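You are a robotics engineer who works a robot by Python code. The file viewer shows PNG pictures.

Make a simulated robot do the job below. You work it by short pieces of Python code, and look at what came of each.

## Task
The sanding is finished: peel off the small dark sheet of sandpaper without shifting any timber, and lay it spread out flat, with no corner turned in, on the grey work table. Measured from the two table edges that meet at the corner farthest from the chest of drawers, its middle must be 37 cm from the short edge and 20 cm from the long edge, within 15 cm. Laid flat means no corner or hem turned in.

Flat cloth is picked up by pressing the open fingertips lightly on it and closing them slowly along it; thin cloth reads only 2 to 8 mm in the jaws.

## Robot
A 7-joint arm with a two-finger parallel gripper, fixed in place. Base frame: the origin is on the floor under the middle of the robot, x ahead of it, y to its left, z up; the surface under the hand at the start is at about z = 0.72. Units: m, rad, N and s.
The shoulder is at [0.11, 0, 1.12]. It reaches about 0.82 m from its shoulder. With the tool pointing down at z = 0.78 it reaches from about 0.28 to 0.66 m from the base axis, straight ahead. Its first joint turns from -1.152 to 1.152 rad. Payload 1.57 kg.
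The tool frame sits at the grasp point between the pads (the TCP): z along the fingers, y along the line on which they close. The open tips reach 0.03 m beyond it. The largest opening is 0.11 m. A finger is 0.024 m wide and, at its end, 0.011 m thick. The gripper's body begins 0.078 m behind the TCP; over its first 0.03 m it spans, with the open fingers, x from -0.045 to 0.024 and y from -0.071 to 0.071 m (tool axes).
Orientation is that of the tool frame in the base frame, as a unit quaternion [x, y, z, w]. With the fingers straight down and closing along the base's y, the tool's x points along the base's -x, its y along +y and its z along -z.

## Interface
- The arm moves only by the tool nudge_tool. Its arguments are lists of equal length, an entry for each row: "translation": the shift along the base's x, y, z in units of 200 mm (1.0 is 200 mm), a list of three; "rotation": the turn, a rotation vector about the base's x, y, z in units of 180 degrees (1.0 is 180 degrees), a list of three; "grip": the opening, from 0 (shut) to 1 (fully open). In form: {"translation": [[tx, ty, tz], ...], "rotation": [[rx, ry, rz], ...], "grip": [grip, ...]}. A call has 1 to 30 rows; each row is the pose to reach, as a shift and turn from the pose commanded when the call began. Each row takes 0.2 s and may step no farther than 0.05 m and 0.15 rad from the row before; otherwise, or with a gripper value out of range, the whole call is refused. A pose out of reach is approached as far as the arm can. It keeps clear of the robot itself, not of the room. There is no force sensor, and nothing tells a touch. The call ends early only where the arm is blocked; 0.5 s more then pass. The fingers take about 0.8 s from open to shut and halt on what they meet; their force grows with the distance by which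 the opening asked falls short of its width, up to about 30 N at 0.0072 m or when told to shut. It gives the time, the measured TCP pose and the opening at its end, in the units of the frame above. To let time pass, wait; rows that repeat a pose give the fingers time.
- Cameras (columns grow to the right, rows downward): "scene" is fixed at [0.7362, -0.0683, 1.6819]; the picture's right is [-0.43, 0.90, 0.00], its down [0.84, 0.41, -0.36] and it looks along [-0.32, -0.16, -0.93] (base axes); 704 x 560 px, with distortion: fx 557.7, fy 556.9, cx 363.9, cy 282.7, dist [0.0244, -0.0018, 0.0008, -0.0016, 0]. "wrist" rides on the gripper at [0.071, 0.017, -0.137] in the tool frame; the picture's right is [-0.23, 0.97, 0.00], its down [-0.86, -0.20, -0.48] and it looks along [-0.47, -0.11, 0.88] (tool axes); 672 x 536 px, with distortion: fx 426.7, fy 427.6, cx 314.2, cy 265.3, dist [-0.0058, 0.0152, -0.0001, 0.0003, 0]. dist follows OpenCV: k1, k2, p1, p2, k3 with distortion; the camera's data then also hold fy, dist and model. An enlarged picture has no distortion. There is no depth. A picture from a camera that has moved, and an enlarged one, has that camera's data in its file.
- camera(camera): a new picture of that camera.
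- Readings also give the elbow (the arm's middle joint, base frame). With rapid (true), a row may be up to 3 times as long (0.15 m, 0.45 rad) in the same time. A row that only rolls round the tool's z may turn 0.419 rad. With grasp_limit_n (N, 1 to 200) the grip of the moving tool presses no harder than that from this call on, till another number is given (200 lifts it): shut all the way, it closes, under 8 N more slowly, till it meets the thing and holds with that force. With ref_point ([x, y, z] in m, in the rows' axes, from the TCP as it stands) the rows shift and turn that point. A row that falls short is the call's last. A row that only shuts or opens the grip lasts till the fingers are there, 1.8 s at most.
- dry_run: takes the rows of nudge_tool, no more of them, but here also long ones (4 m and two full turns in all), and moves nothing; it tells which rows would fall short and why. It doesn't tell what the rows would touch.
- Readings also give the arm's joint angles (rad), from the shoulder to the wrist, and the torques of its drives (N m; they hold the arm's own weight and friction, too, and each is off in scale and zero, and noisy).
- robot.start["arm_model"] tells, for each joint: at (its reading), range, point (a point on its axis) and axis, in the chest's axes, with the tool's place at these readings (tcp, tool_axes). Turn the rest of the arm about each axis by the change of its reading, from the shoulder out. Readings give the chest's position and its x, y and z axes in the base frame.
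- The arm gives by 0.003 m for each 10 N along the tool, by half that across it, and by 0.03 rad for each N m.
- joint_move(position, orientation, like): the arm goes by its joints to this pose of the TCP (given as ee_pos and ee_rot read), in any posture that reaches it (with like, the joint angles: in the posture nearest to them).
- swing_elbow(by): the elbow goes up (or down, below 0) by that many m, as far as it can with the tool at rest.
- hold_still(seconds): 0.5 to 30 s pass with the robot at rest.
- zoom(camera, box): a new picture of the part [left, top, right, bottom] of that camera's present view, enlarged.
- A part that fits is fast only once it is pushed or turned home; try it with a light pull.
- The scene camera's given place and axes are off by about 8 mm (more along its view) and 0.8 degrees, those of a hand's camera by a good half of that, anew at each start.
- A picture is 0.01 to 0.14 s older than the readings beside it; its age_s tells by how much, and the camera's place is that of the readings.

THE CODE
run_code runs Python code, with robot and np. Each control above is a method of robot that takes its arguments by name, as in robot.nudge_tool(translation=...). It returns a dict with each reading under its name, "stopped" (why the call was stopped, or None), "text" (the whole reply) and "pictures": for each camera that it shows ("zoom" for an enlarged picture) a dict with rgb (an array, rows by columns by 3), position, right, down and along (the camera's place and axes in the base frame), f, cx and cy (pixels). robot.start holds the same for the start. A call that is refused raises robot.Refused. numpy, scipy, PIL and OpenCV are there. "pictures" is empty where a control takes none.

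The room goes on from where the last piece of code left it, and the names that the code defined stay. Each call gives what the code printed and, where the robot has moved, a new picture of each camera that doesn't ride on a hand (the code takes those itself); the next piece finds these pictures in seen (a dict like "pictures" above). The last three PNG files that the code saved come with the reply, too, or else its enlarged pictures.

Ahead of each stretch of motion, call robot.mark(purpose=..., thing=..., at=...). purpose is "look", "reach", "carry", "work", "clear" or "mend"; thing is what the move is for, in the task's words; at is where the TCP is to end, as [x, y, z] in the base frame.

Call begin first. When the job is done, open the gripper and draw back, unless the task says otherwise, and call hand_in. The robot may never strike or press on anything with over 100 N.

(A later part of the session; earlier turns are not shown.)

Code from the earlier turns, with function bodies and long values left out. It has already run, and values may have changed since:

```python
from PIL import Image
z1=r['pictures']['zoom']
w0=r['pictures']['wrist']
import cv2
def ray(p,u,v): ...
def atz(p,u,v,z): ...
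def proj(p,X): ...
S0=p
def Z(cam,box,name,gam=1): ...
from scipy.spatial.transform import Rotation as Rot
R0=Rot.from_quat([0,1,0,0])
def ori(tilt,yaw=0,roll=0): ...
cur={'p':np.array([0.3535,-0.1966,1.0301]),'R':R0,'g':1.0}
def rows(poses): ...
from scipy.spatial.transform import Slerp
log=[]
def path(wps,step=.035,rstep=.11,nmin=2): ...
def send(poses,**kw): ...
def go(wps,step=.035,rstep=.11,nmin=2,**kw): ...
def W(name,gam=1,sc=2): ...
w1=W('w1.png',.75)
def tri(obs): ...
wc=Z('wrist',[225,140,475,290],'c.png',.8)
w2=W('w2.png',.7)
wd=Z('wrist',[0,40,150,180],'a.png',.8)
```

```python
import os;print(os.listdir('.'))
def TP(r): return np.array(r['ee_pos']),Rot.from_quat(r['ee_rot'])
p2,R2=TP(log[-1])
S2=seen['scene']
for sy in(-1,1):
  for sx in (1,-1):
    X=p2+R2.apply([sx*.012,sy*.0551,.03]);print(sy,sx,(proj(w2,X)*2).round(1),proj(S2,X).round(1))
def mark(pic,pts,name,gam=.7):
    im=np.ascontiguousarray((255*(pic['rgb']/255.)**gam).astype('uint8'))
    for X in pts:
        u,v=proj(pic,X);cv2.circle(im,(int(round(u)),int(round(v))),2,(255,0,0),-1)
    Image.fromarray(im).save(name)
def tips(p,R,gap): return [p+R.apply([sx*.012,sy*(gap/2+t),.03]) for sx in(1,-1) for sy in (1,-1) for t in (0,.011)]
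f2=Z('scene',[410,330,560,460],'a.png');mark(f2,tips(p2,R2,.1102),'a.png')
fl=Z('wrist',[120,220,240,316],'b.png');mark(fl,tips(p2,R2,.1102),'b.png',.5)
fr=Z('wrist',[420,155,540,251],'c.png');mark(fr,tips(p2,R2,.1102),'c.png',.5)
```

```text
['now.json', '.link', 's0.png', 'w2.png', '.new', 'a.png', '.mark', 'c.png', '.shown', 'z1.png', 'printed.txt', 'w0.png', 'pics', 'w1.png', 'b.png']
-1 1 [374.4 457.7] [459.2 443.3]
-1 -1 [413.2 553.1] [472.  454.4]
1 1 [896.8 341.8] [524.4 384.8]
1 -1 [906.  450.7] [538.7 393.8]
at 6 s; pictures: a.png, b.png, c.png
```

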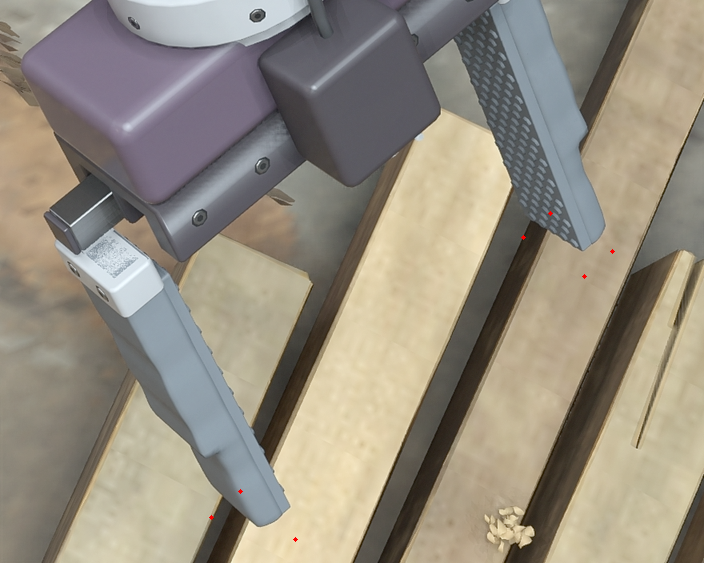

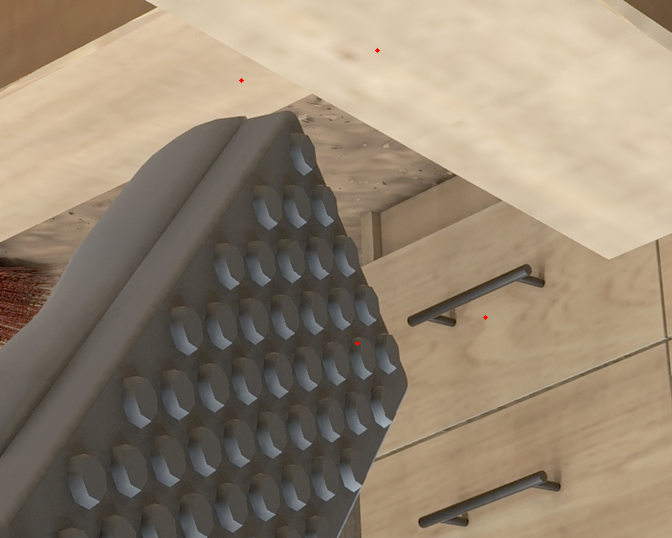

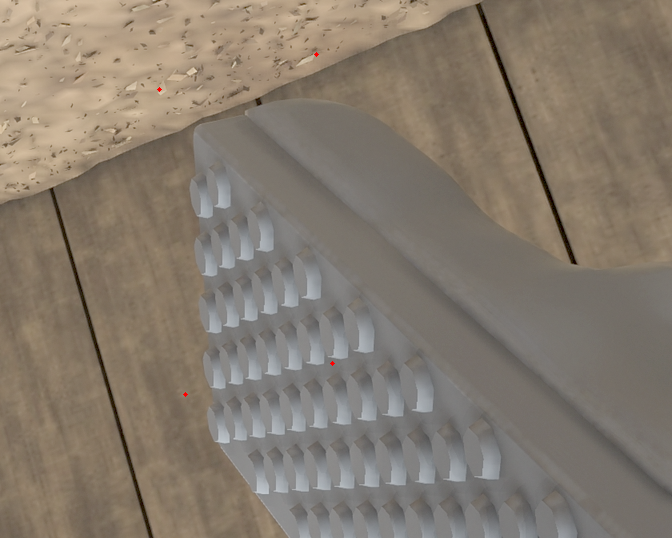

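```python
def projN(p,X):
    X=np.asarray(X,float).reshape(-1,3)-p['position']; c=np.stack([X@p['right'],X@p['down'],X@p['along']],1)
    x,y=c[:,0]/c[:,2],c[:,1]/c[:,2]
    if 'dist' in p:
        k1,k2,p1,p2_,k3=p['dist'];r2=x*x+y*y;k=1+k1*r2+k2*r2**2
        x,y=x*k+2*p1*x*y+p2_*(r2+2*x*x),y*k+p1*(r2+2*y*y)+2*p2_*x*y
    return np.stack([p['f']*x+p['cx'],p.get('fy',p['f'])*y+p['cy']],1)
def ortho(p,z,x0=.2,x1=.88,y0=-.66,y1=.1,s=.001):
    xs=np.arange(x0,x1,s);ys=np.arange(y0,y1,s);X,Y=np.meshgrid(xs,ys,indexing='ij')
    uv=projN(p,np.stack([X,Y,0*X+z],-1)).reshape(*X.shape,2).astype('float32')
    return cv2.remap(p['rgb'],uv[...,0],uv[...,1],cv2.INTER_CUBIC)
oS,o0,o1=ortho(S0,.735),ortho(w0,.735),ortho(w1,.735)
Image.fromarray(np.hstack([oS,o0])).save('a.png')
def hp(a):
    g=cv2.cvtColor(a,cv2.COLOR_RGB2GRAY).astype('float32');return cv2.GaussianBlur(g,(0,0),1.2)-cv2.GaussianBlur(g,(0,0),8)
def match(A,B,h=22,m=14,st=24,th=.7):
    a,b=hp(A),hp(B);out=[]
    for i in range(h+m,a.shape[0]-h-m,st):
        for j in range(h+m,a.shape[1]-h-m,st):
            if B[i-h-3:i+h+4,j-h-3:j+h+4].max(2).min()<45: continue
            T=b[i-h:i+h+1,j-h:j+h+1];c=cv2.matchTemplate(a[i-h-m:i+h+m+1,j-h-m:j+h+m+1],T,cv2.TM_CCOEFF_NORMED)
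            k,l=np.unravel_index(c.argmax(),c.shape)
            if c[k,l]<th or not(0<k<2*m and 0<l<2*m): continue
            dk=.5*(c[k-1,l]-c[k+1,l])/(c[k-1,l]-2*c[k,l]+c[k+1,l]);dl=.5*(c[k,l-1]-c[k,l+1])/(c[k,l-1]-2*c[k,l]+c[k,l+1])
            out.append((i+k-m+dk,j+l-m+dl,i,j,c[k,l]))
    return np.array(out)
M0=match(oS,o0);M1=match(oS,o1);print(len(M0),len(M1))
print(np.c_[M0[::6,2:4],M0[::6,:2]-M0[::6,2:4],M0[::6,4]].round(1));print(np.c_[M1[:,2:4],M1[:,:2]-M1[:,2:4],M1[:,4]].round(1) if len(M1) else '')
Image.fromarray(S0['rgb'][100:230,330:490]).resize((1280,1040),Image.BICUBIC).save('b.png')
```

```text
242 0
[[ 36.  252.   -4.6   8.8   0.8]
 [ 60.  348.   -4.4   7.8   1. ]
 [ 84.  348.   -4.7   7.9   1. ]
 [108.  228.   -5.9  10.3   1. ]
 [108.  372.   -4.8   7.3   1. ]
 [108.  516.   -3.3   4.7   1. ]
 [132.  252.   -6.4   9.5   1. ]
 [132.  396.   -4.8   6.7   1. ]
 [132.  540.   -3.2   4.1   1. ]
 [156.  180.   -7.5  11.4   1. ]
 [156.  324.   -6.    7.9   1. ]
 [156.  468.   -4.3   5.2   1. ]
 [156.  612.   -2.9   3.2   1. ]
 [180.  180.   -8.1  11.3   1. ]
 [180.  324.   -6.6   7.8   1. ]
 [180.  468.   -4.8   5.1   1. ]
 [180.  612.   -3.3   2.8   1. ]
 [204.  156.   -9.   12.4   1. ]
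 [204.  300.   -7.4   8.2   1. ]
 [204.  444.   -5.6   5.4   1. ]
 [204.  588.   -4.    2.9   1. ]
 [228.  156.   -9.3  12.2   1. ]
 [228.  396.   -6.7   6.2   1. ]
 [228.  540.   -4.9   3.7   1. ]
 [252.  324.   -8.2   7.8   1. ]
 [252.  468.   -6.9   4.4   0.9]
 [276.  348.   -8.7   7.2   0.9]
 [276.  492.   -6.7   4.2   0.9]
 [300.  372.   -9.3   6.3   0.9]
 [300.  516.   -6.    3.6   0.9]
 [324.  396.   -9.6   5.6   0.8]
 [324.  540.   -6.5   3.3   0.9]
 [348.  396.  -10.4   5.3   0.8]
 [348.  540.   -7.2   2.6   0.8]
 [372.  372.  -11.7   6.1   0.8]
 [372.  540.   -9.3   2.3   0.9]
 [396.  372.  -12.4   6.    0.7]
 [396.  516.   -9.8   2.4   0.9]
 [420.  492.  -11.9   2.9   0.7]
 [444.  468.  -12.9   2.7   0.8]
 [468.  564.  -11.3   1.    0.7]]
at 6 s; pictures: a.png, b.png
```

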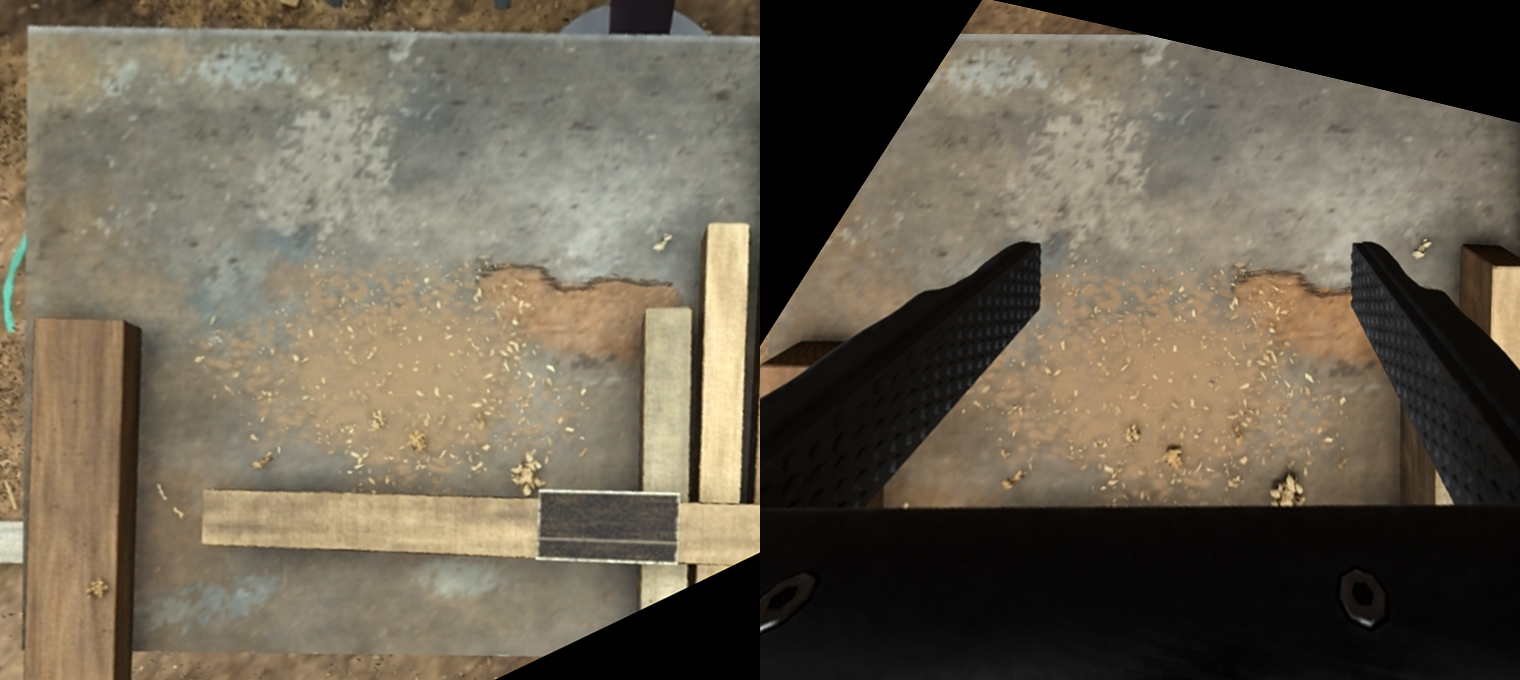

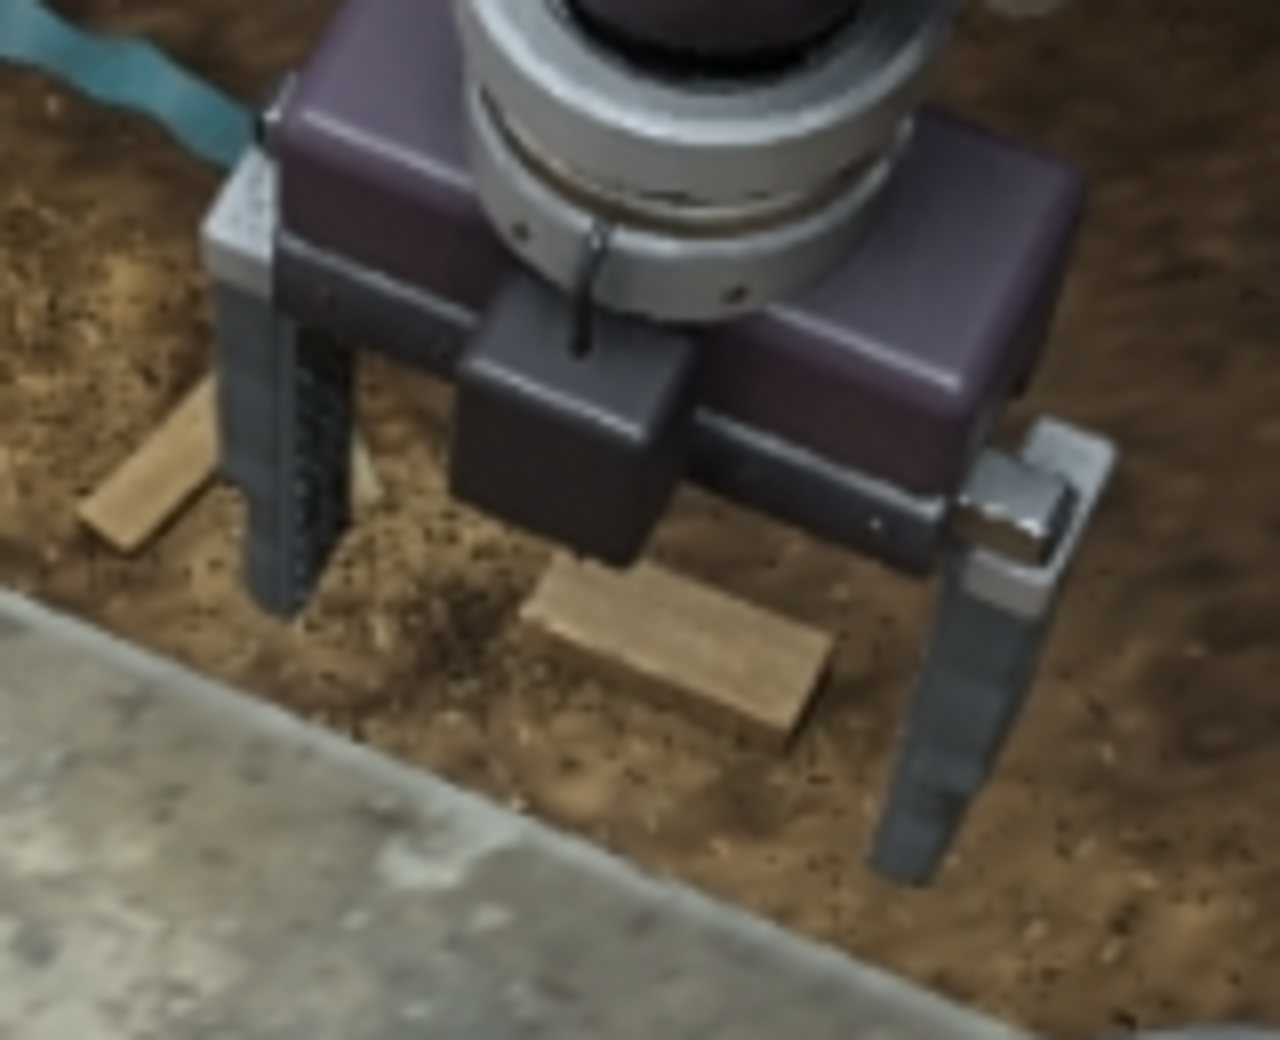

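```python
from scipy.optimize import least_squares
def om(M,A,B,z=.735,x0=.2,y0=-.66,s=.001):
    XA=np.c_[x0+M[:,0]*s,y0+M[:,1]*s,0*M[:,0]+z];XB=np.c_[x0+M[:,2]*s,y0+M[:,3]*s,0*M[:,0]+z]
    return projN(A,XA),projN(B,XB)
def fix(p,x):
    Bm=np.array([p['right'],p['down'],p['along']]).T
    U,_,Vt=np.linalg.svd(Bm);Bm=U@Vt
    q=dict(p);B2=Bm@Rot.from_rotvec(x[3:6]).as_matrix();q['position']=p['position']+Bm@x[:3];q['right'],q['down'],q['along']=B2.T;return q
def isS(p): return abs(p['position'][2]-1.6819)<1e-3
def undist(p,uv):
    uv=np.asarray(uv,float).reshape(-1,1,2);K=np.array([[p['f'],0,p['cx']],[0,p.get('fy',p['f']),p['cy']],[0,0,1.]])
    return cv2.undistortPoints(uv,K,np.array(p.get('dist',np.zeros(5)),float))[:,0]
def atzN(p,uv,z):
    n=undist(p,uv);d=p['along']+n[:,:1]*p['right']+n[:,1:]*p['down'];return p['position']+d*((z-p['position'][2])/d[:,2:])
plane=[(S0,w0,*om(M0,S0,w0),.25)]
o1b=ortho(w1,.725);oSb=ortho(S0,.725)
M1=match(oSb,o1b,h=12,m=16,st=10,th=.6);M1=M1[(M1[:,2]<480)&(M1[:,3]<600)] if len(M1) else M1;print(np.c_[M1[:,2:4],M1[:,:2]-M1[:,2:4],M1[:,4]].round(1) if len(M1) else '')
pts={'A':[(z1,208,107),(wc,34,180)],'B':[(z1,552,293),(wc,554,155),(wd,376,279)],'C':[(z1,466,484),(wc,531,291),(wd,161,465)],'D':[(z1,116,283),(wc,98,302)],
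 'clump':[(z1,197,57),(w0,419,367),(w1,191,28)]}
p0=np.array(robot.start['ee_pos'])
tipobs=[(S0,p0,R0,.1102,-1,-1,330+301/8-.44,100+611/8-.44,1),(S0,p0,R0,.1102,-1,1,330+868/8-.44,100+864/8-.44,1),
 (f2,p2,R2,.1102,-1,1,584,250,4),(f2,p2,R2,.1102,-1,-1,288,512,4),
 (fl,p2,R2,.1102,1,-1,293,111,6),(fl,p2,R2,.1102,-1,-1,408,385,6),(fr,p2,R2,.1102,1,1,196,128,6),(fr,p2,R2,.1102,-1,1,216,442,6)]
def BA():
    names=list(pts);x0=np.r_[np.zeros(12),.725,.012,.001,.029,np.concatenate([tri(pts[n])[0] for n in names])]
    def res(x,show=False):
        F=lambda p:fix(p,x[:6] if isS(p) else x[6:12])
        r=[x[:3]/[.006,.006,.012],x[3:6]/.010,x[6:9]/.004,x[9:12]/.006,[(x[12]-.72)/.01,(x[13]-.012)/.0007,(x[14]-.001)/.001,(x[15]-.029)/.001]]
        for A,B,ua,ub,w in plane:
            e=projN(F(A),atzN(F(B),ub,x[12]))-ua;r.append((e*w/.4).ravel())
            if show: print('plane',e.mean(0).round(2),e.std(0).round(2))
        for i,n in enumerate(names):
            for p,u,v in pts[n]:
                e=(projN(F(p),x[16+3*i:19+3*i])[0]-(u,v))*500/p['f'];r.append(e/.8)
                if show: print(n,e.round(1),end='; ')
            if show: print(x[16+3*i:19+3*i].round(4))
        for p,P,R,g,sx,sy,u,v,s in tipobs:
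            e=projN(F(p),P+R.apply([sx*x[13],sy*(g/2+x[14]),x[15]]))[0]-(u,v);r.append(e/s)
            if show: print('tip',(e/s).round(1),end='; ')
        return np.concatenate(r)
    s=least_squares(res,x0,x_scale=.005,loss='soft_l1');res(s.x,True);sd=np.sqrt(np.diag(np.linalg.inv(s.jac.T@s.jac)))
    print('\n',s.x[:16].round(4),'\nsd',sd[:22].round(4));return s.x,{n:s.x[16+3*i:19+3*i] for i,n in enumerate(names)}
cal,PT=BA()
F=lambda p:fix(p,cal[:6] if isS(p) else cal[6:12])
```

```text
[[468.  418.   -8.8   4.2   0.6]
 [468.  428.   -8.7   3.4   0.8]
 [468.  438.   -8.6   3.1   0.9]
 [468.  448.   -8.5   2.9   0.8]
 [468.  458.   -9.7   2.6   0.6]
 [468.  468.  -10.2   2.7   0.6]
 [478.  408.   -9.    3.8   0.8]
 [478.  418.   -8.8   3.5   0.8]
 [478.  428.   -8.7   3.6   0.9]
 [478.  438.   -8.6   2.9   0.9]
 [478.  448.   -8.4   2.2   0.9]
 [478.  458.   -9.9   2.6   0.8]
 [478.  468.  -10.2   2.5   0.8]
 [478.  478.  -10.3   2.6   0.8]
 [478.  488.   -9.7   2.5   0.8]]
plane [ 0.01 -0.01] [0.21 0.25]
A [0.2 0.2]; A [-0.1  0. ]; [ 0.7055 -0.11    0.8581]
B [0.2 0.2]; B [-0.4 -0. ]; B [0.2 0.2]; [0.708  0.0112 0.8811]
C [-0.2 -0.2]; C [-0.2 -0.6]; C [-0.   0.6]; [0.7682 0.0091 0.8848]
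D [0.1 0. ]; D [-0.  0.]; [ 0.7661 -0.1118  0.8613]
clump [-0.1  0.3]; clump [0.1 3.1]; clump [-0.1 -0.5]; [ 0.6855 -0.1287  0.7314]
tip [-1.5  1. ]; tip [-0.9  0.6]; tip [-0.4  0.3]; tip [ 0.8 -1.4]; tip [-0.1 -0.6]; tip [-0.1 -0.7]; tip [0.3 0.4]; tip [0.7 0.3]; 
 [-4.400e-03  5.800e-03 -8.400e-03 -2.500e-03 -4.000e-04 -1.610e-02
  8.000e-04 -2.900e-03  1.160e-02  8.100e-03  6.400e-03 -4.400e-03
  7.238e-01  1.160e-02  4.000e-04  2.870e-02] 
sd [0.0029 0.0032 0.0027 0.0034 0.0034 0.0022 0.0006 0.0007 0.0007 0.0032
 0.0033 0.0015 0.0021 0.0003 0.0004 0.0009 0.0016 0.0009 0.0015 0.0014
 0.0006 0.0012]
at 6 s; pictures: none, as the robot has not moved
```

```python
def frame():
    global U,Wd,N,E0
    A,B,C,D=[PT[k] for k in 'ABCD']
    U=(B+C-A-D);U/=np.linalg.norm(U);Wd=np.cross(U,[0,0,1.]);Wd/=np.linalg.norm(Wd);N=np.cross(Wd,U);E0=(A+D)/2
frame();print(U,Wd,N,E0)
def gR(th):
    t=np.radians(th);z=-N*np.cos(t)+Wd*np.sin(t);return Rot.from_matrix(np.c_[np.cross(U,z),U,z])
def gP(th,h,s=.035,w=-.006): return E0+U*s+Wd*w+N*h-gR(th).apply([.012,0,.03])
for th in (10,12,14,16,18):
    print(th,gP(th,0).round(3),robot.dry_run(**rows([(gP(th,.035),gR(th),.45),(gP(th,-.005),gR(th),.45)]))['text'])
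c1=atz(F(S0),223,127.5,cal[12]);c2=atz(F(S0),690,330,cal[12]);c3=atz(F(S0),25,405,cal[12]);print(c1,c2,c3)
e1=(c2-c1)/np.linalg.norm(c2-c1);e2=np.array([e1[1],-e1[0],0]);TGT=c1+.37*e1+.2*e2;print(TGT)
```

```text
[0.01860772 0.98183907 0.18880093] [ 0.99982046 -0.0189485   0.        ] [-0.00357749 -0.18876703  0.98201538] [ 0.73583855 -0.11087588  0.85965923]
10 [ 0.737 -0.082  0.897] would fall short: row 1, 2 (row 1: the arm is stretched; short by 0.01 m and 0.052 rad; no clear posture reaches the last pose from here; it does with the tool turned by [0.0, -0.262, -0.052] rad about the base axes)
12 [ 0.736 -0.083  0.898] every row is in reach
14 [ 0.735 -0.083  0.898] every row is in reach
16 [ 0.734 -0.083  0.898] every row is in reach
18 [ 0.733 -0.083  0.898] every row is in reach
[ 0.23875557 -0.64046409  0.72378268] [0.23334761 0.33290046 0.72378268] [ 0.86781455 -0.63879603  0.72378268]
[ 0.43669682 -0.26935863  0.72378268]
at 6 s; pictures: scene
```

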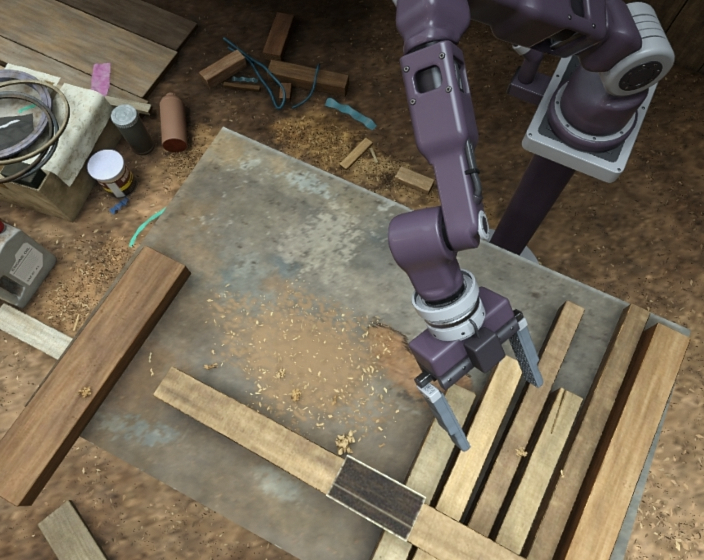

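```python
TH=15
robot.mark(purpose='reach',thing='sheet of sandpaper',at=gP(TH,0).round(3).tolist())
mid=Slerp([0,1],Rot.concatenate([cur['R'],gR(TH)]))(.75)
r=go([([.70,-.07,.975],mid,.55),(gP(TH,.03),gR(TH),.455)],rstep=.11)
w3=W('w3.png',.8);p3,R3=TP(r);g3=r['finger_gap']
w3z=Z('wrist',[200,40,560,330],'a.png',.8)
mark(F(w3z),[PT[k] for k in 'ABCD'],'a.png')
s3=Z('scene',[300,420,460,548],'b.png');mark(F(s3),tips(p3,R3,g3),'b.png')
```

```text
{'stopped': None, 't': 8.9, 'ee_pos': [0.7334, -0.0904, 0.9265], 'ee_rot': [0.02, 0.987, 0.095, 0.129], 'finger_gap': 0.05, 'joint angles': [0.326, 1.293, 0.702, 0.639, -0.508, 1.079, 0.056], 'joint torques': [-0.16, -13.89, 1.72, -2.94, -0.39, -0.3, 0.01]}
at 9 s; pictures: scene, w3.png, a.png, b.png
```

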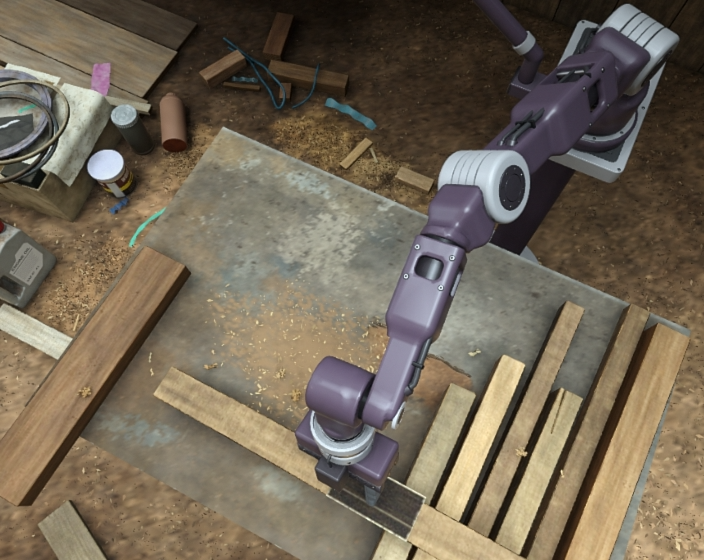

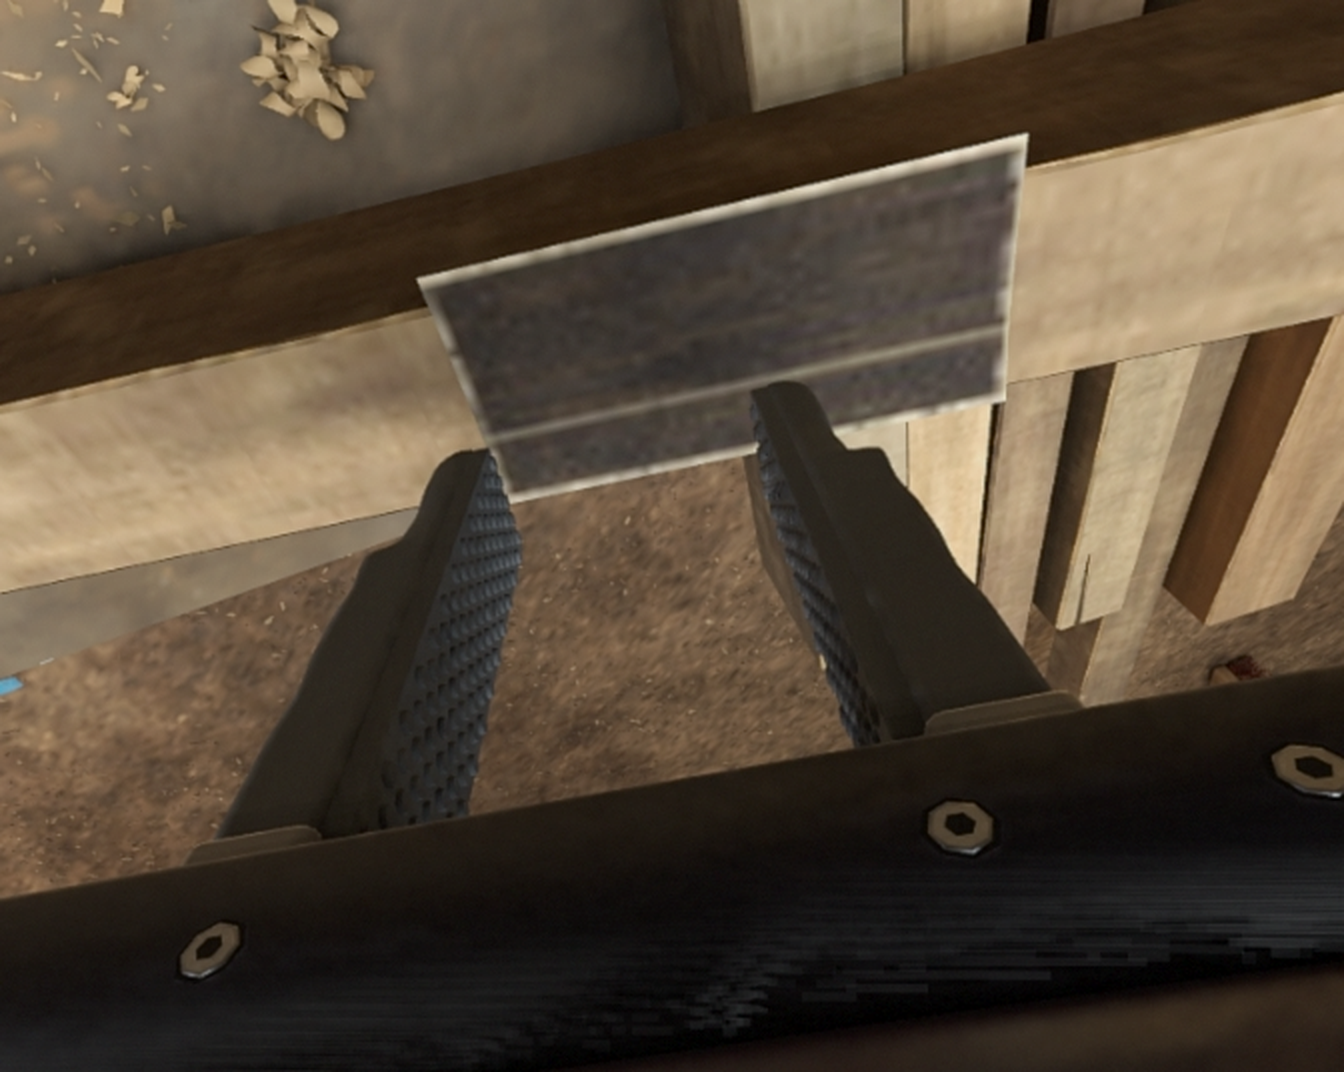

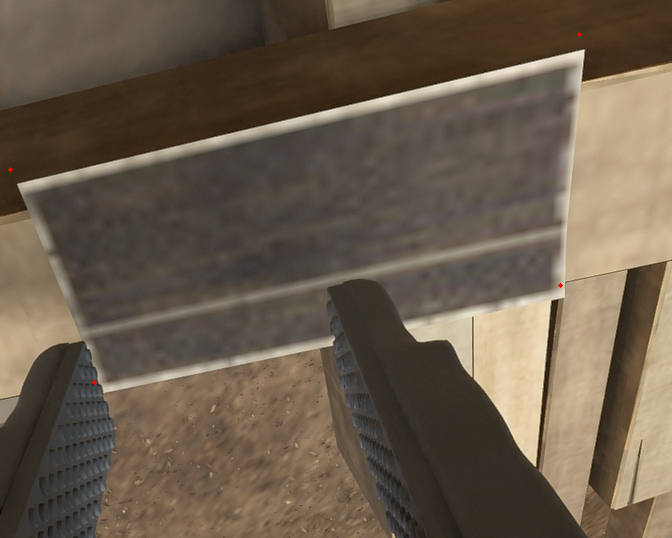

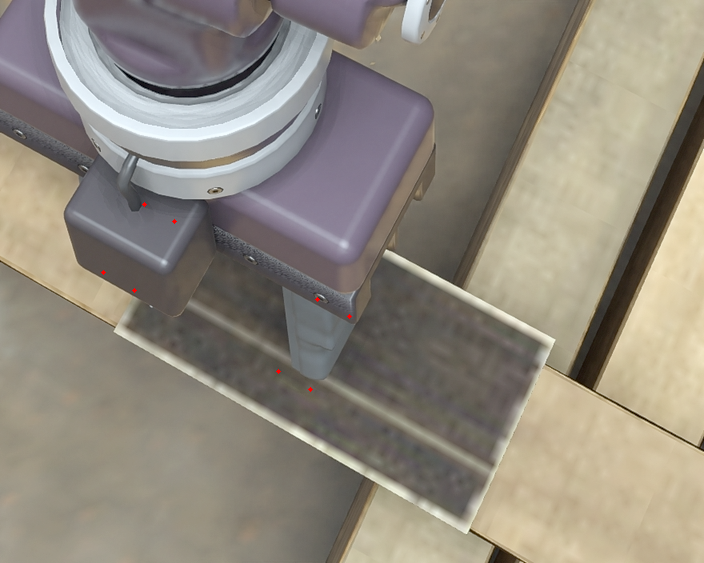

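```python
for k,uv in zip('ABCD',[(17,184),(584,50),(564,297),(105,390)]): pts[k].append((w3z,*uv))
pts['clump']=[(z1,197,57),(w1,191,28),(w3,154,33)]
tipobs+=[(w3z,p3,R3,g3,1,-1,84,341,2.5),(w3z,p3,R3,g3,1,1,328,287,2.5)]
cal,PT=BA();frame();print(U,Wd,N,E0)
o3=ortho(F(w3),cal[12]);o1=ortho(F(w1),cal[12]);oS=ortho(F(S0),cal[12]);o0=ortho(F(w0),cal[12])
Image.fromarray(np.vstack([np.hstack([o[400:540,380:620] for o in (oS,o0)]),np.hstack([o[400:540,380:620] for o in (o1,o3)])])).resize((1440,840),Image.BICUBIC).save('a.png')
for a,b in((o1,o3),(oS,o3),(oS,o1)):
    M=match(a,b,h=10,m=10,st=8,th=.75)
    if len(M): M=M[(M[:,2]<510)&(M[:,3]<560)]; print(np.c_[M[:,2:4],M[:,:2]-M[:,2:4],M[:,4]].round(1))
```

```text
plane [ 0.04 -0.01] [0.24 0.32]
A [-1.   0.1]; A [0.9 0.1]; A [-0.3 -0.1]; [ 0.7098 -0.1107  0.8551]
B [-0.2  0.1]; B [1.5 0.3]; B [-0.   0.5]; B [-1.2 -0.3]; [0.7114 0.013  0.8786]
C [-0.6  0.1]; C [ 1.5 -0.1]; C [-0.6  1.4]; C [-0.5 -0.8]; [0.7727 0.0112 0.8827]
D [-0.1  0.2]; D [2.7 0.1]; D [-0.7 -0.1]; [ 0.7705 -0.1106  0.8594]
clump [-1.3  0.3]; clump [2.5 0. ]; clump [-0.7 -0.2]; [ 0.6901 -0.1289  0.727 ]
tip [-0.2  0.9]; tip [0.3 0.9]; tip [-0.9 -0.8]; tip [ 0.4 -3.1]; tip [1.1 0. ]; tip [ 0.4 -1. ]; tip [2.3 2.2]; tip [2.1 0.9]; tip [-6.1 -2. ]; tip [-6.9 -0.8]; 
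 [-0.0097  0.0041 -0.0149 -0.0067  0.0043 -0.0209 -0.0008 -0.0042  0.0116
  0.0047  0.0124 -0.0078  0.7206  0.0114  0.0008  0.0299] 
sd [0.0031 0.0034 0.0017 0.0034 0.0036 0.0023 0.0007 0.0007 0.0008 0.003
 0.0029 0.0018 0.0021 0.0003 0.0005 0.0012 0.0006 0.0006 0.0011 0.0006
 0.0007 0.0009]
[0.01493317 0.98222062 0.18713537] [ 0.99988445 -0.01520173  0.        ] [-0.00284478 -0.18711374  0.98233414] [ 0.74017303 -0.11062316  0.85726224]
[[ 4.76e+02  4.68e+02 -2.00e-01 -1.50e+00  8.00e-01]
 [ 4.76e+02  4.76e+02 -0.00e+00 -1.50e+00  9.00e-01]
 [ 4.84e+02  4.68e+02  3.00e-01 -1.60e+00  9.00e-01]
 [ 4.84e+02  4.76e+02  3.00e-01 -1.60e+00  9.00e-01]
 [ 4.84e+02  4.84e+02  2.00e-01 -1.60e+00  9.00e-01]
 [ 4.84e+02  4.92e+02  0.00e+00 -1.70e+00  8.00e-01]
 [ 4.84e+02  5.00e+02 -1.50e+00 -2.20e+00  9.00e-01]
 [ 4.84e+02  5.08e+02  4.90e+00 -4.40e+00  8.00e-01]
 [ 4.92e+02  4.60e+02 -8.00e-01 -1.50e+00  9.00e-01]
 [ 4.92e+02  4.68e+02  3.00e-01 -1.80e+00  9.00e-01]
 [ 4.92e+02  4.76e+02  1.00e-01 -1.70e+00  9.00e-01]
 [ 4.92e+02  4.84e+02  1.00e-01 -1.60e+00  9.00e-01]
 [ 4.92e+02  4.92e+02 -7.00e-01 -9.00e-01  9.00e-01]
 [ 4.92e+02  5.00e+02 -0.00e+00 -3.00e+00  9.00e-01]
 [ 4.92e+02  5.08e+02  5.40e+00 -4.40e+00  9.00e-01]
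 [ 5.00e+02  4.60e+02 -1.00e+00 -1.10e+00  9.00e-01]
 [ 5.00e+02  4.68e+02 -9.00e-01 -1.20e+00  9.00e-01]
 [ 5.00e+02  4.76e+02 -9.00e-01 -1.10e+00  9.00e-01]
 [ 5.00e+02  4.84e+02 -7.00e-01 -6.00e-01  9.00e-01]
 [ 5.00e+02  4.92e+02 -1.10e+00 -8.00e-01  9.00e-01]
 [ 5.00e+02  5.00e+02  6.00e-01 -3.30e+00  9.00e-01]
 [ 5.00e+02  5.08e+02  5.20e+00 -4.60e+00  9.00e-01]
 [ 5.00e+02  5.56e+02  1.00e+00 -1.20e+00  8.00e-01]
 [ 5.08e+02  4.44e+02 -5.00e-01 -1.20e+00  8.00e-01]
 [ 5.08e+02  4.52e+02 -5.00e-01 -1.20e+00  9.00e-01]
 [ 5.08e+02  4.92e+02 -8.00e-01 -1.20e+00  8.00e-01]
 [ 5.08e+02  5.00e+02  1.00e+00 -3.20e+00  9.00e-01]
 [ 5.08e+02  5.08e+02  6.30e+00 -4.30e+00  1.00e+00]
 [ 5.08e+02  5.16e+02  6.00e+00 -3.80e+00  9.00e-01]]
[[484.  468.   -2.9   2.7   0.9]
 [484.  476.   -2.9   2.8   0.9]
 [484.  484.   -2.9   2.8   0.9]
 [484.  508.   -5.2   3.2   0.8]
 [492.  460.   -2.2   1.8   0.8]
 [492.  468.   -2.9   2.8   0.9]
 [492.  476.   -2.9   2.8   0.9]
 [492.  484.   -3.    2.8   0.9]
 [492.  492.   -2.4   2.1   0.8]
 [492.  500.   -1.5   2.6   0.9]
 [492.  508.   -5.2   3.6   0.9]
 [500.  508.   -5.9   3.    0.9]]
[[468.  436.   -1.9   3.9   0.8]
 [476.  428.   -1.7   4.1   0.8]
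 [476.  436.   -1.7   3.9   0.9]
 [476.  444.   -1.7   3.9   0.9]
 [476.  452.   -1.6   4.1   0.9]
 [484.  412.   -1.8   3.8   0.8]
 [484.  420.   -1.7   3.9   0.8]
 [484.  428.   -1.6   4.1   0.8]
 [484.  436.   -1.4   4.1   0.9]
 [484.  444.   -1.5   3.9   0.9]
 [484.  452.   -1.3   3.5   0.9]
 [484.  460.   -1.2   2.7   0.8]
 [484.  468.   -3.3   4.3   0.8]
 [484.  476.   -3.2   4.3   0.8]
 [484.  484.   -3.1   4.2   0.8]
 [492.  404.   -2.3   3.6   0.8]
 [492.  412.   -1.3   3.5   0.8]
 [492.  420.   -1.4   3.6   0.8]
 [492.  428.   -1.2   4.1   0.8]
 [492.  436.   -1.7   3.8   0.9]
 [492.  444.   -1.8   3.1   0.9]
 [492.  452.   -1.9   3.9   0.9]
 [492.  476.   -3.2   4.3   0.8]
 [492.  492.   -1.7   3.5   0.8]]
at 9 s; pictures: a.png
```

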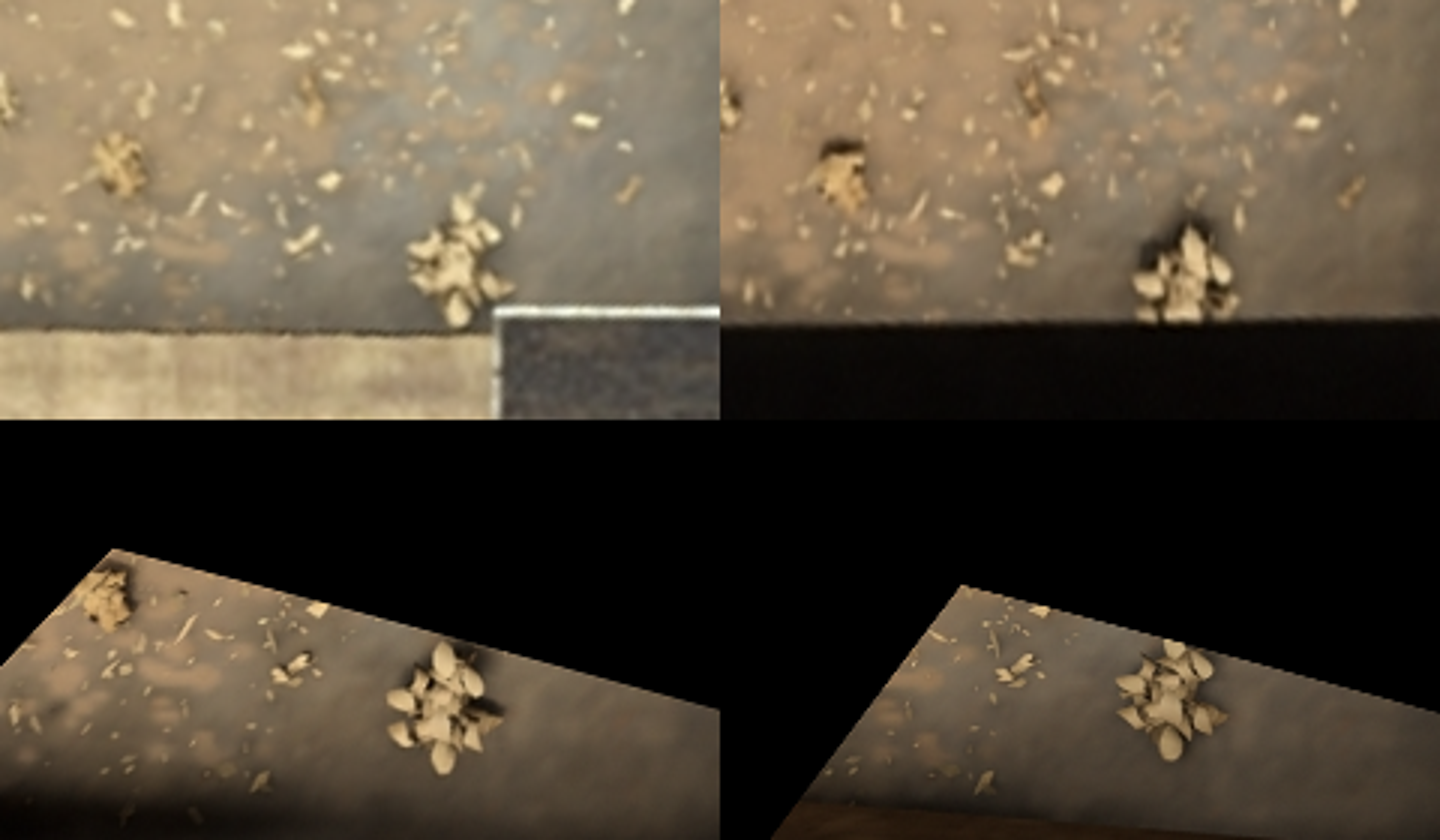

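```python
p1,R1=TP(log[0])
for w,P,R in((w0,p0,R0),(w1,p1,R1),(wc,p1,R1),(w2,p2,R2),(fl,p2,R2),(w3,p3,R3),(w3z,p3,R3)):
    print(R.inv().apply(w['position']-P).round(4),R.inv().apply(w['right']).round(4),R.inv().apply(w['along']).round(4),w['f'],w['cx'],w['cy'])
def back(z,w,u,v):
    o,d=ray(z,u,v);return proj(w,o+d).round(1)
print(back(w3z,w3,84,341),back(w3z,w3,328,287),back(fl,w2,293,111),back(fr,w2,196,128))
t3=Z('wrist',[220,170,420,330],'a.png',.45)
mark(F(t3),tips(p3,R3,g3),'a.png',.45)
```

```text
[ 0.0722  0.0171 -0.1368] [-2.261e-01  9.741e-01  2.000e-04] [-0.4663 -0.1084  0.878 ] 426.7 314.2 265.3
[ 0.0704  0.0171 -0.1361] [-0.2273  0.9738 -0.    ] [-0.4661 -0.1088  0.878 ] 426.7 314.2 265.3
[ 0.0704  0.0171 -0.1361] [-0.2273  0.9738 -0.    ] [-0.4661 -0.1088  0.878 ] 1146.2 239.8 403.7
[ 0.0707  0.0142 -0.1368] [-2.268e-01  9.739e-01  6.000e-04] [-0.4643 -0.1087  0.8789] 426.7 314.2 265.3
[ 0.0707  0.0142 -0.1368] [-2.268e-01  9.739e-01  6.000e-04] [-0.4643 -0.1087  0.8789] 2385.8 1087.1 253.7
[ 0.0694  0.0182 -0.1379] [-0.228   0.9736  0.0013] [-0.4663 -0.1103  0.8778] 426.7 314.2 265.3
[ 0.0694  0.0182 -0.1379] [-0.228   0.9736  0.0013] [-0.4663 -0.1103  0.8778] 792.2 213.9 417.5
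[244.3 224. ] [375.7 194.8] [172.3 239.7] [455.  177.8]
at 9 s; pictures: a.png
```

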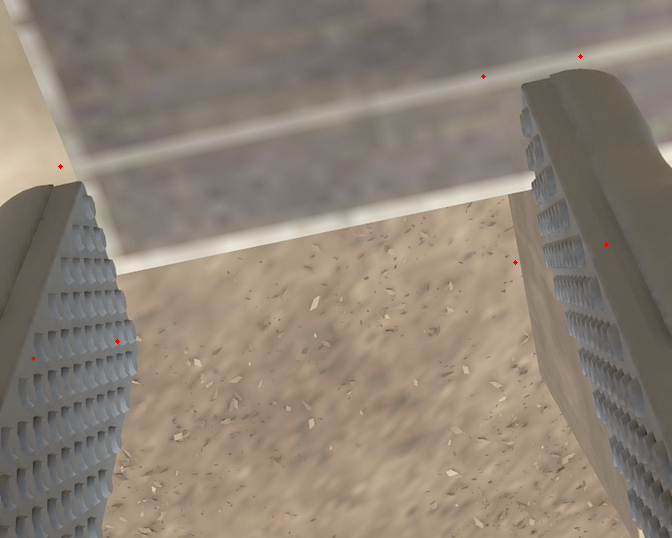

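```python
def Bm_(p):
    B=np.array([p['right'],p['down'],p['along']]).T;U_,_,Vt=np.linalg.svd(B);return U_@Vt
Rct=Rot.concatenate([R.inv()*Rot.from_matrix(Bm_(w)) for w,R in((w0,R0),(w1,R1),(w2,R2),(w3,R3))]).mean()
def toolof(w):
    R=Rot.from_matrix(Bm_(w))*Rct.inv();return w['position']-R.apply([.071,.017,-.137]),R
views=[w0,w1,w2,w3]
def vid(p): return int(np.argmin([np.linalg.norm(p['position']-w['position']) for w in views]))
for w in views: print(toolof(w)[0].round(4),toolof(w)[1].as_quat().round(3))
print('cmd',cur['p'].round(4),cur['R'].as_quat().round(3))
TO=[(S0,0,.1102,-1,-1,330+301/8-.44,100+611/8-.44,1),(S0,0,.1102,-1,1,330+868/8-.44,100+864/8-.44,1),
 (f2,2,.1102,-1,1,584,250,4),(f2,2,.1102,-1,-1,288,512,4),(s3,3,g3,-1,1,291,365,5),
 (fl,2,.1102,1,-1,293,111,6),(fl,2,.1102,-1,-1,408,385,6),(fr,2,.1102,1,1,196,128,6),(fr,2,.1102,-1,1,216,442,6),
 (t3,3,g3,1,-1,82,181,3),(t3,3,g3,1,1,522,84,3)]
def addplane(A,B,w,**k):
    a,b=F(A),F(B);M=match(ortho(a,cal[12]),ortho(b,cal[12]),**k);return M,a,b
M,a,b=addplane(w1,w3,1,h=10,m=10,st=8,th=.8);M=M[(M[:,2]<505)&(M[:,3]<490)];plane.append((w1,w3,*om(M,a,b,cal[12]),.3))
M,a,b=addplane(S0,w1,1,h=10,m=10,st=8,th=.78);M=M[(M[:,2]<500)&(M[:,3]<456)];plane.append((S0,w1,*om(M,a,b,cal[12]),.3))
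def BA2(show=True):
    names=list(pts);nv=len(views);o=16+6*nv
    x0=np.r_[np.zeros(12),.725,.012,.001,.029,np.zeros(6*nv),np.concatenate([tri(pts[n])[0] for n in names])]
    def view(p,x):
        return fix(p,x[16+6*vid(p):22+6*vid(p)])
    def Fx(p,x): return fix(p,x[:6]) if isS(p) else fix(view(p,x),x[6:12])
    def res(x,show=False):
        r=[x[:3]/[.006,.006,.012],x[3:6]/.010,x[6:9]/[.003,.003,.007],x[9:12]/.006,[(x[12]-.72)/.01,(x[13]-.012)/.0007,(x[14]-.001)/.001,(x[15]-.029)/.001],(x[16:o].reshape(-1,6)/np.r_[[.001]*3,[.002]*3]).ravel()]
        for A,B,ua,ub,w in plane:
            e=projN(Fx(A,x),atzN(Fx(B,x),ub,x[12]))-ua;r.append((e*w/.4).ravel())
            if show: print('plane',e.mean(0).round(2),e.std(0).round(2))
        for i,n in enumerate(names):
            for p,u,v in pts[n]:
                e=(projN(Fx(p,x),x[o+3*i:o+3+3*i])[0]-(u,v))*500/p['f'];r.append(e/.6)
                if show: print(n,e.round(1),end='; ')
            if show: print(x[o+3*i:o+3+3*i].round(4))
        for p,k,g,sx,sy,u,v,s in TO:
            P,R=toolof(view(views[k],x))
            e=projN(Fx(p,x),P+R.apply([sx*x[13],sy*(g/2+x[14]),x[15]]))[0]-(u,v);r.append(e/s)
            if show: print('tip',(e/s).round(1),end='; ')
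        return np.concatenate(r)
    s=least_squares(res,x0,x_scale=.005);res(s.x,show);sd=np.sqrt(np.diag(np.linalg.inv(s.jac.T@s.jac)))
    print('\n',s.x[:16].round(4),'\n',s.x[16:o].reshape(-1,6).round(4),'\nsd',sd[:16].round(4),sd[o:o+6].round(4))
    return s.x,{n:s.x[o+3*i:o+3+3*i] for i,n in enumerate(names)},[toolof(view(w,s.x)) for w in views]
cal,PT,TL=BA2();frame();print(U,N,E0)
P,R=TL[3];print(P,cur['p'])
for sy in(-1,1):
    X=P+R.apply([.012,sy*g3/2,.03])-E0;print('tip s,w,h',X@U,X@Wd,X@N)
```

```text
[ 0.3524 -0.1964  1.0299] [ 0. -1. -0. -0.]
[ 0.6086 -0.0602  0.9699] [-0.001 -0.94  -0.    -0.34 ]
[0.5804 0.0203 1.0201] [ 0.503 -0.787 -0.192 -0.301]
[ 0.7348 -0.0897  0.928 ] [-0.021 -0.987 -0.095 -0.129]
cmd [ 0.7341 -0.0882  0.9272] [0.022 0.987 0.093 0.131]
plane [ 0.01 -0.03] [0.18 0.24]
plane [-0.21  0.01] [0.27 0.69]
plane [-0.01  0.02] [0.15 0.17]
A [-0.4 -0. ]; A [-0.4  0.1]; A [ 0.3 -0.1]; [ 0.7083 -0.1132  0.8555]
B [0.3 0.1]; B [-0.2  0.4]; B [ 0.4 -0.4]; B [-0.   0.1]; [0.711  0.0102 0.8795]
C [-0.2  0.2]; C [-0.1 -0.4]; C [-0.4  0.4]; C [ 0.2 -0.3]; [0.7723 0.0079 0.883 ]
D [0.3 0. ]; D [ 1.1 -0.1]; D [-0.8  0.1]; [ 0.7691 -0.1139  0.8592]
clump [0.1 0.1]; clump [ 0.3 -0. ]; clump [-0.3  0. ]; [ 0.6877 -0.1312  0.7273]
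tip [-0.6  1.2]; tip [0.4 0.5]; tip [-0.6  0.3]; tip [ 0.5 -0.9]; tip [-0.2  0. ]; tip [-0.2 -0.1]; tip [ 0.  -0.2]; tip [-0.  -0.2]; tip [ 0.6 -0.1]; tip [-0.2 -0. ]; tip [-0.3  0.3]; 
 [-5.300e-03  6.100e-03 -1.400e-02 -2.100e-03 -1.500e-03 -1.150e-02
 -1.800e-03 -2.300e-03  1.070e-02  9.200e-03  5.700e-03 -7.000e-04
  7.212e-01  1.170e-02  9.000e-04  2.890e-02] 
 [[ 0.      0.0002 -0.0003  0.0005  0.0006  0.0004]
 [ 0.0004  0.0002  0.0001  0.0005  0.0006 -0.0003]
 [ 0.0002  0.0003  0.0003 -0.0005 -0.0002 -0.0001]
 [-0.001  -0.0008  0.0002  0.0002 -0.0007  0.    ]] 
sd [0.0024 0.0026 0.0026 0.0029 0.0029 0.0024 0.0005 0.0006 0.001  0.0029
 0.0027 0.002  0.002  0.0002 0.0003 0.0009] [0.0011 0.0007 0.0014 0.0011 0.0008 0.0012]
[0.02403025 0.9811962  0.19151126] [-0.00468885 -0.19145385  0.98149042] [ 0.73868253 -0.11356932  0.85733156]
[ 0.73408467 -0.09040525  0.92713955] [ 0.73409465 -0.08818967  0.92723432]
tip s,w,h 0.010960129059159048 -0.008954281185665222 0.03203570126194357
tip s,w,h 0.06095874697017052 -0.009326030453257268 0.03203877871693377
at 9 s; pictures: none, as the robot has not moved
```

```python
robot.mark(purpose='reach',thing='sheet of sandpaper',at=(cur['p']-N*.033).round(3).tolist())
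b=cur['p'].copy();Rg=cur['R']
r=send([(b-N*d+Wd*.003*min(1,d/.025),Rg,.455) for d in (.008,.018,.026,.030,.032,.033)])
w4=W('w4.png',.8);print(toolof(w4)[0],cur['p'])
t4=Z('wrist',[200,130,440,322],'a.png',.6)
```

```text
{'stopped': None, 't': 10.3, 'ee_pos': [0.737, -0.0831, 0.8951], 'ee_rot': [0.02, 0.987, 0.095, 0.131], 'finger_gap': 0.05, 'joint angles': [0.307, 1.349, 0.684, 0.637, -0.513, 1.019, 0.061], 'joint torques': [-0.24, -13.51, 1.76, -3.09, -0.39, -0.27, 0.02]}
[ 0.7357051  -0.08182134  0.89441807] [ 0.73724848 -0.08194514  0.89484513]
at 10 s; pictures: scene, w4.png, a.png
```

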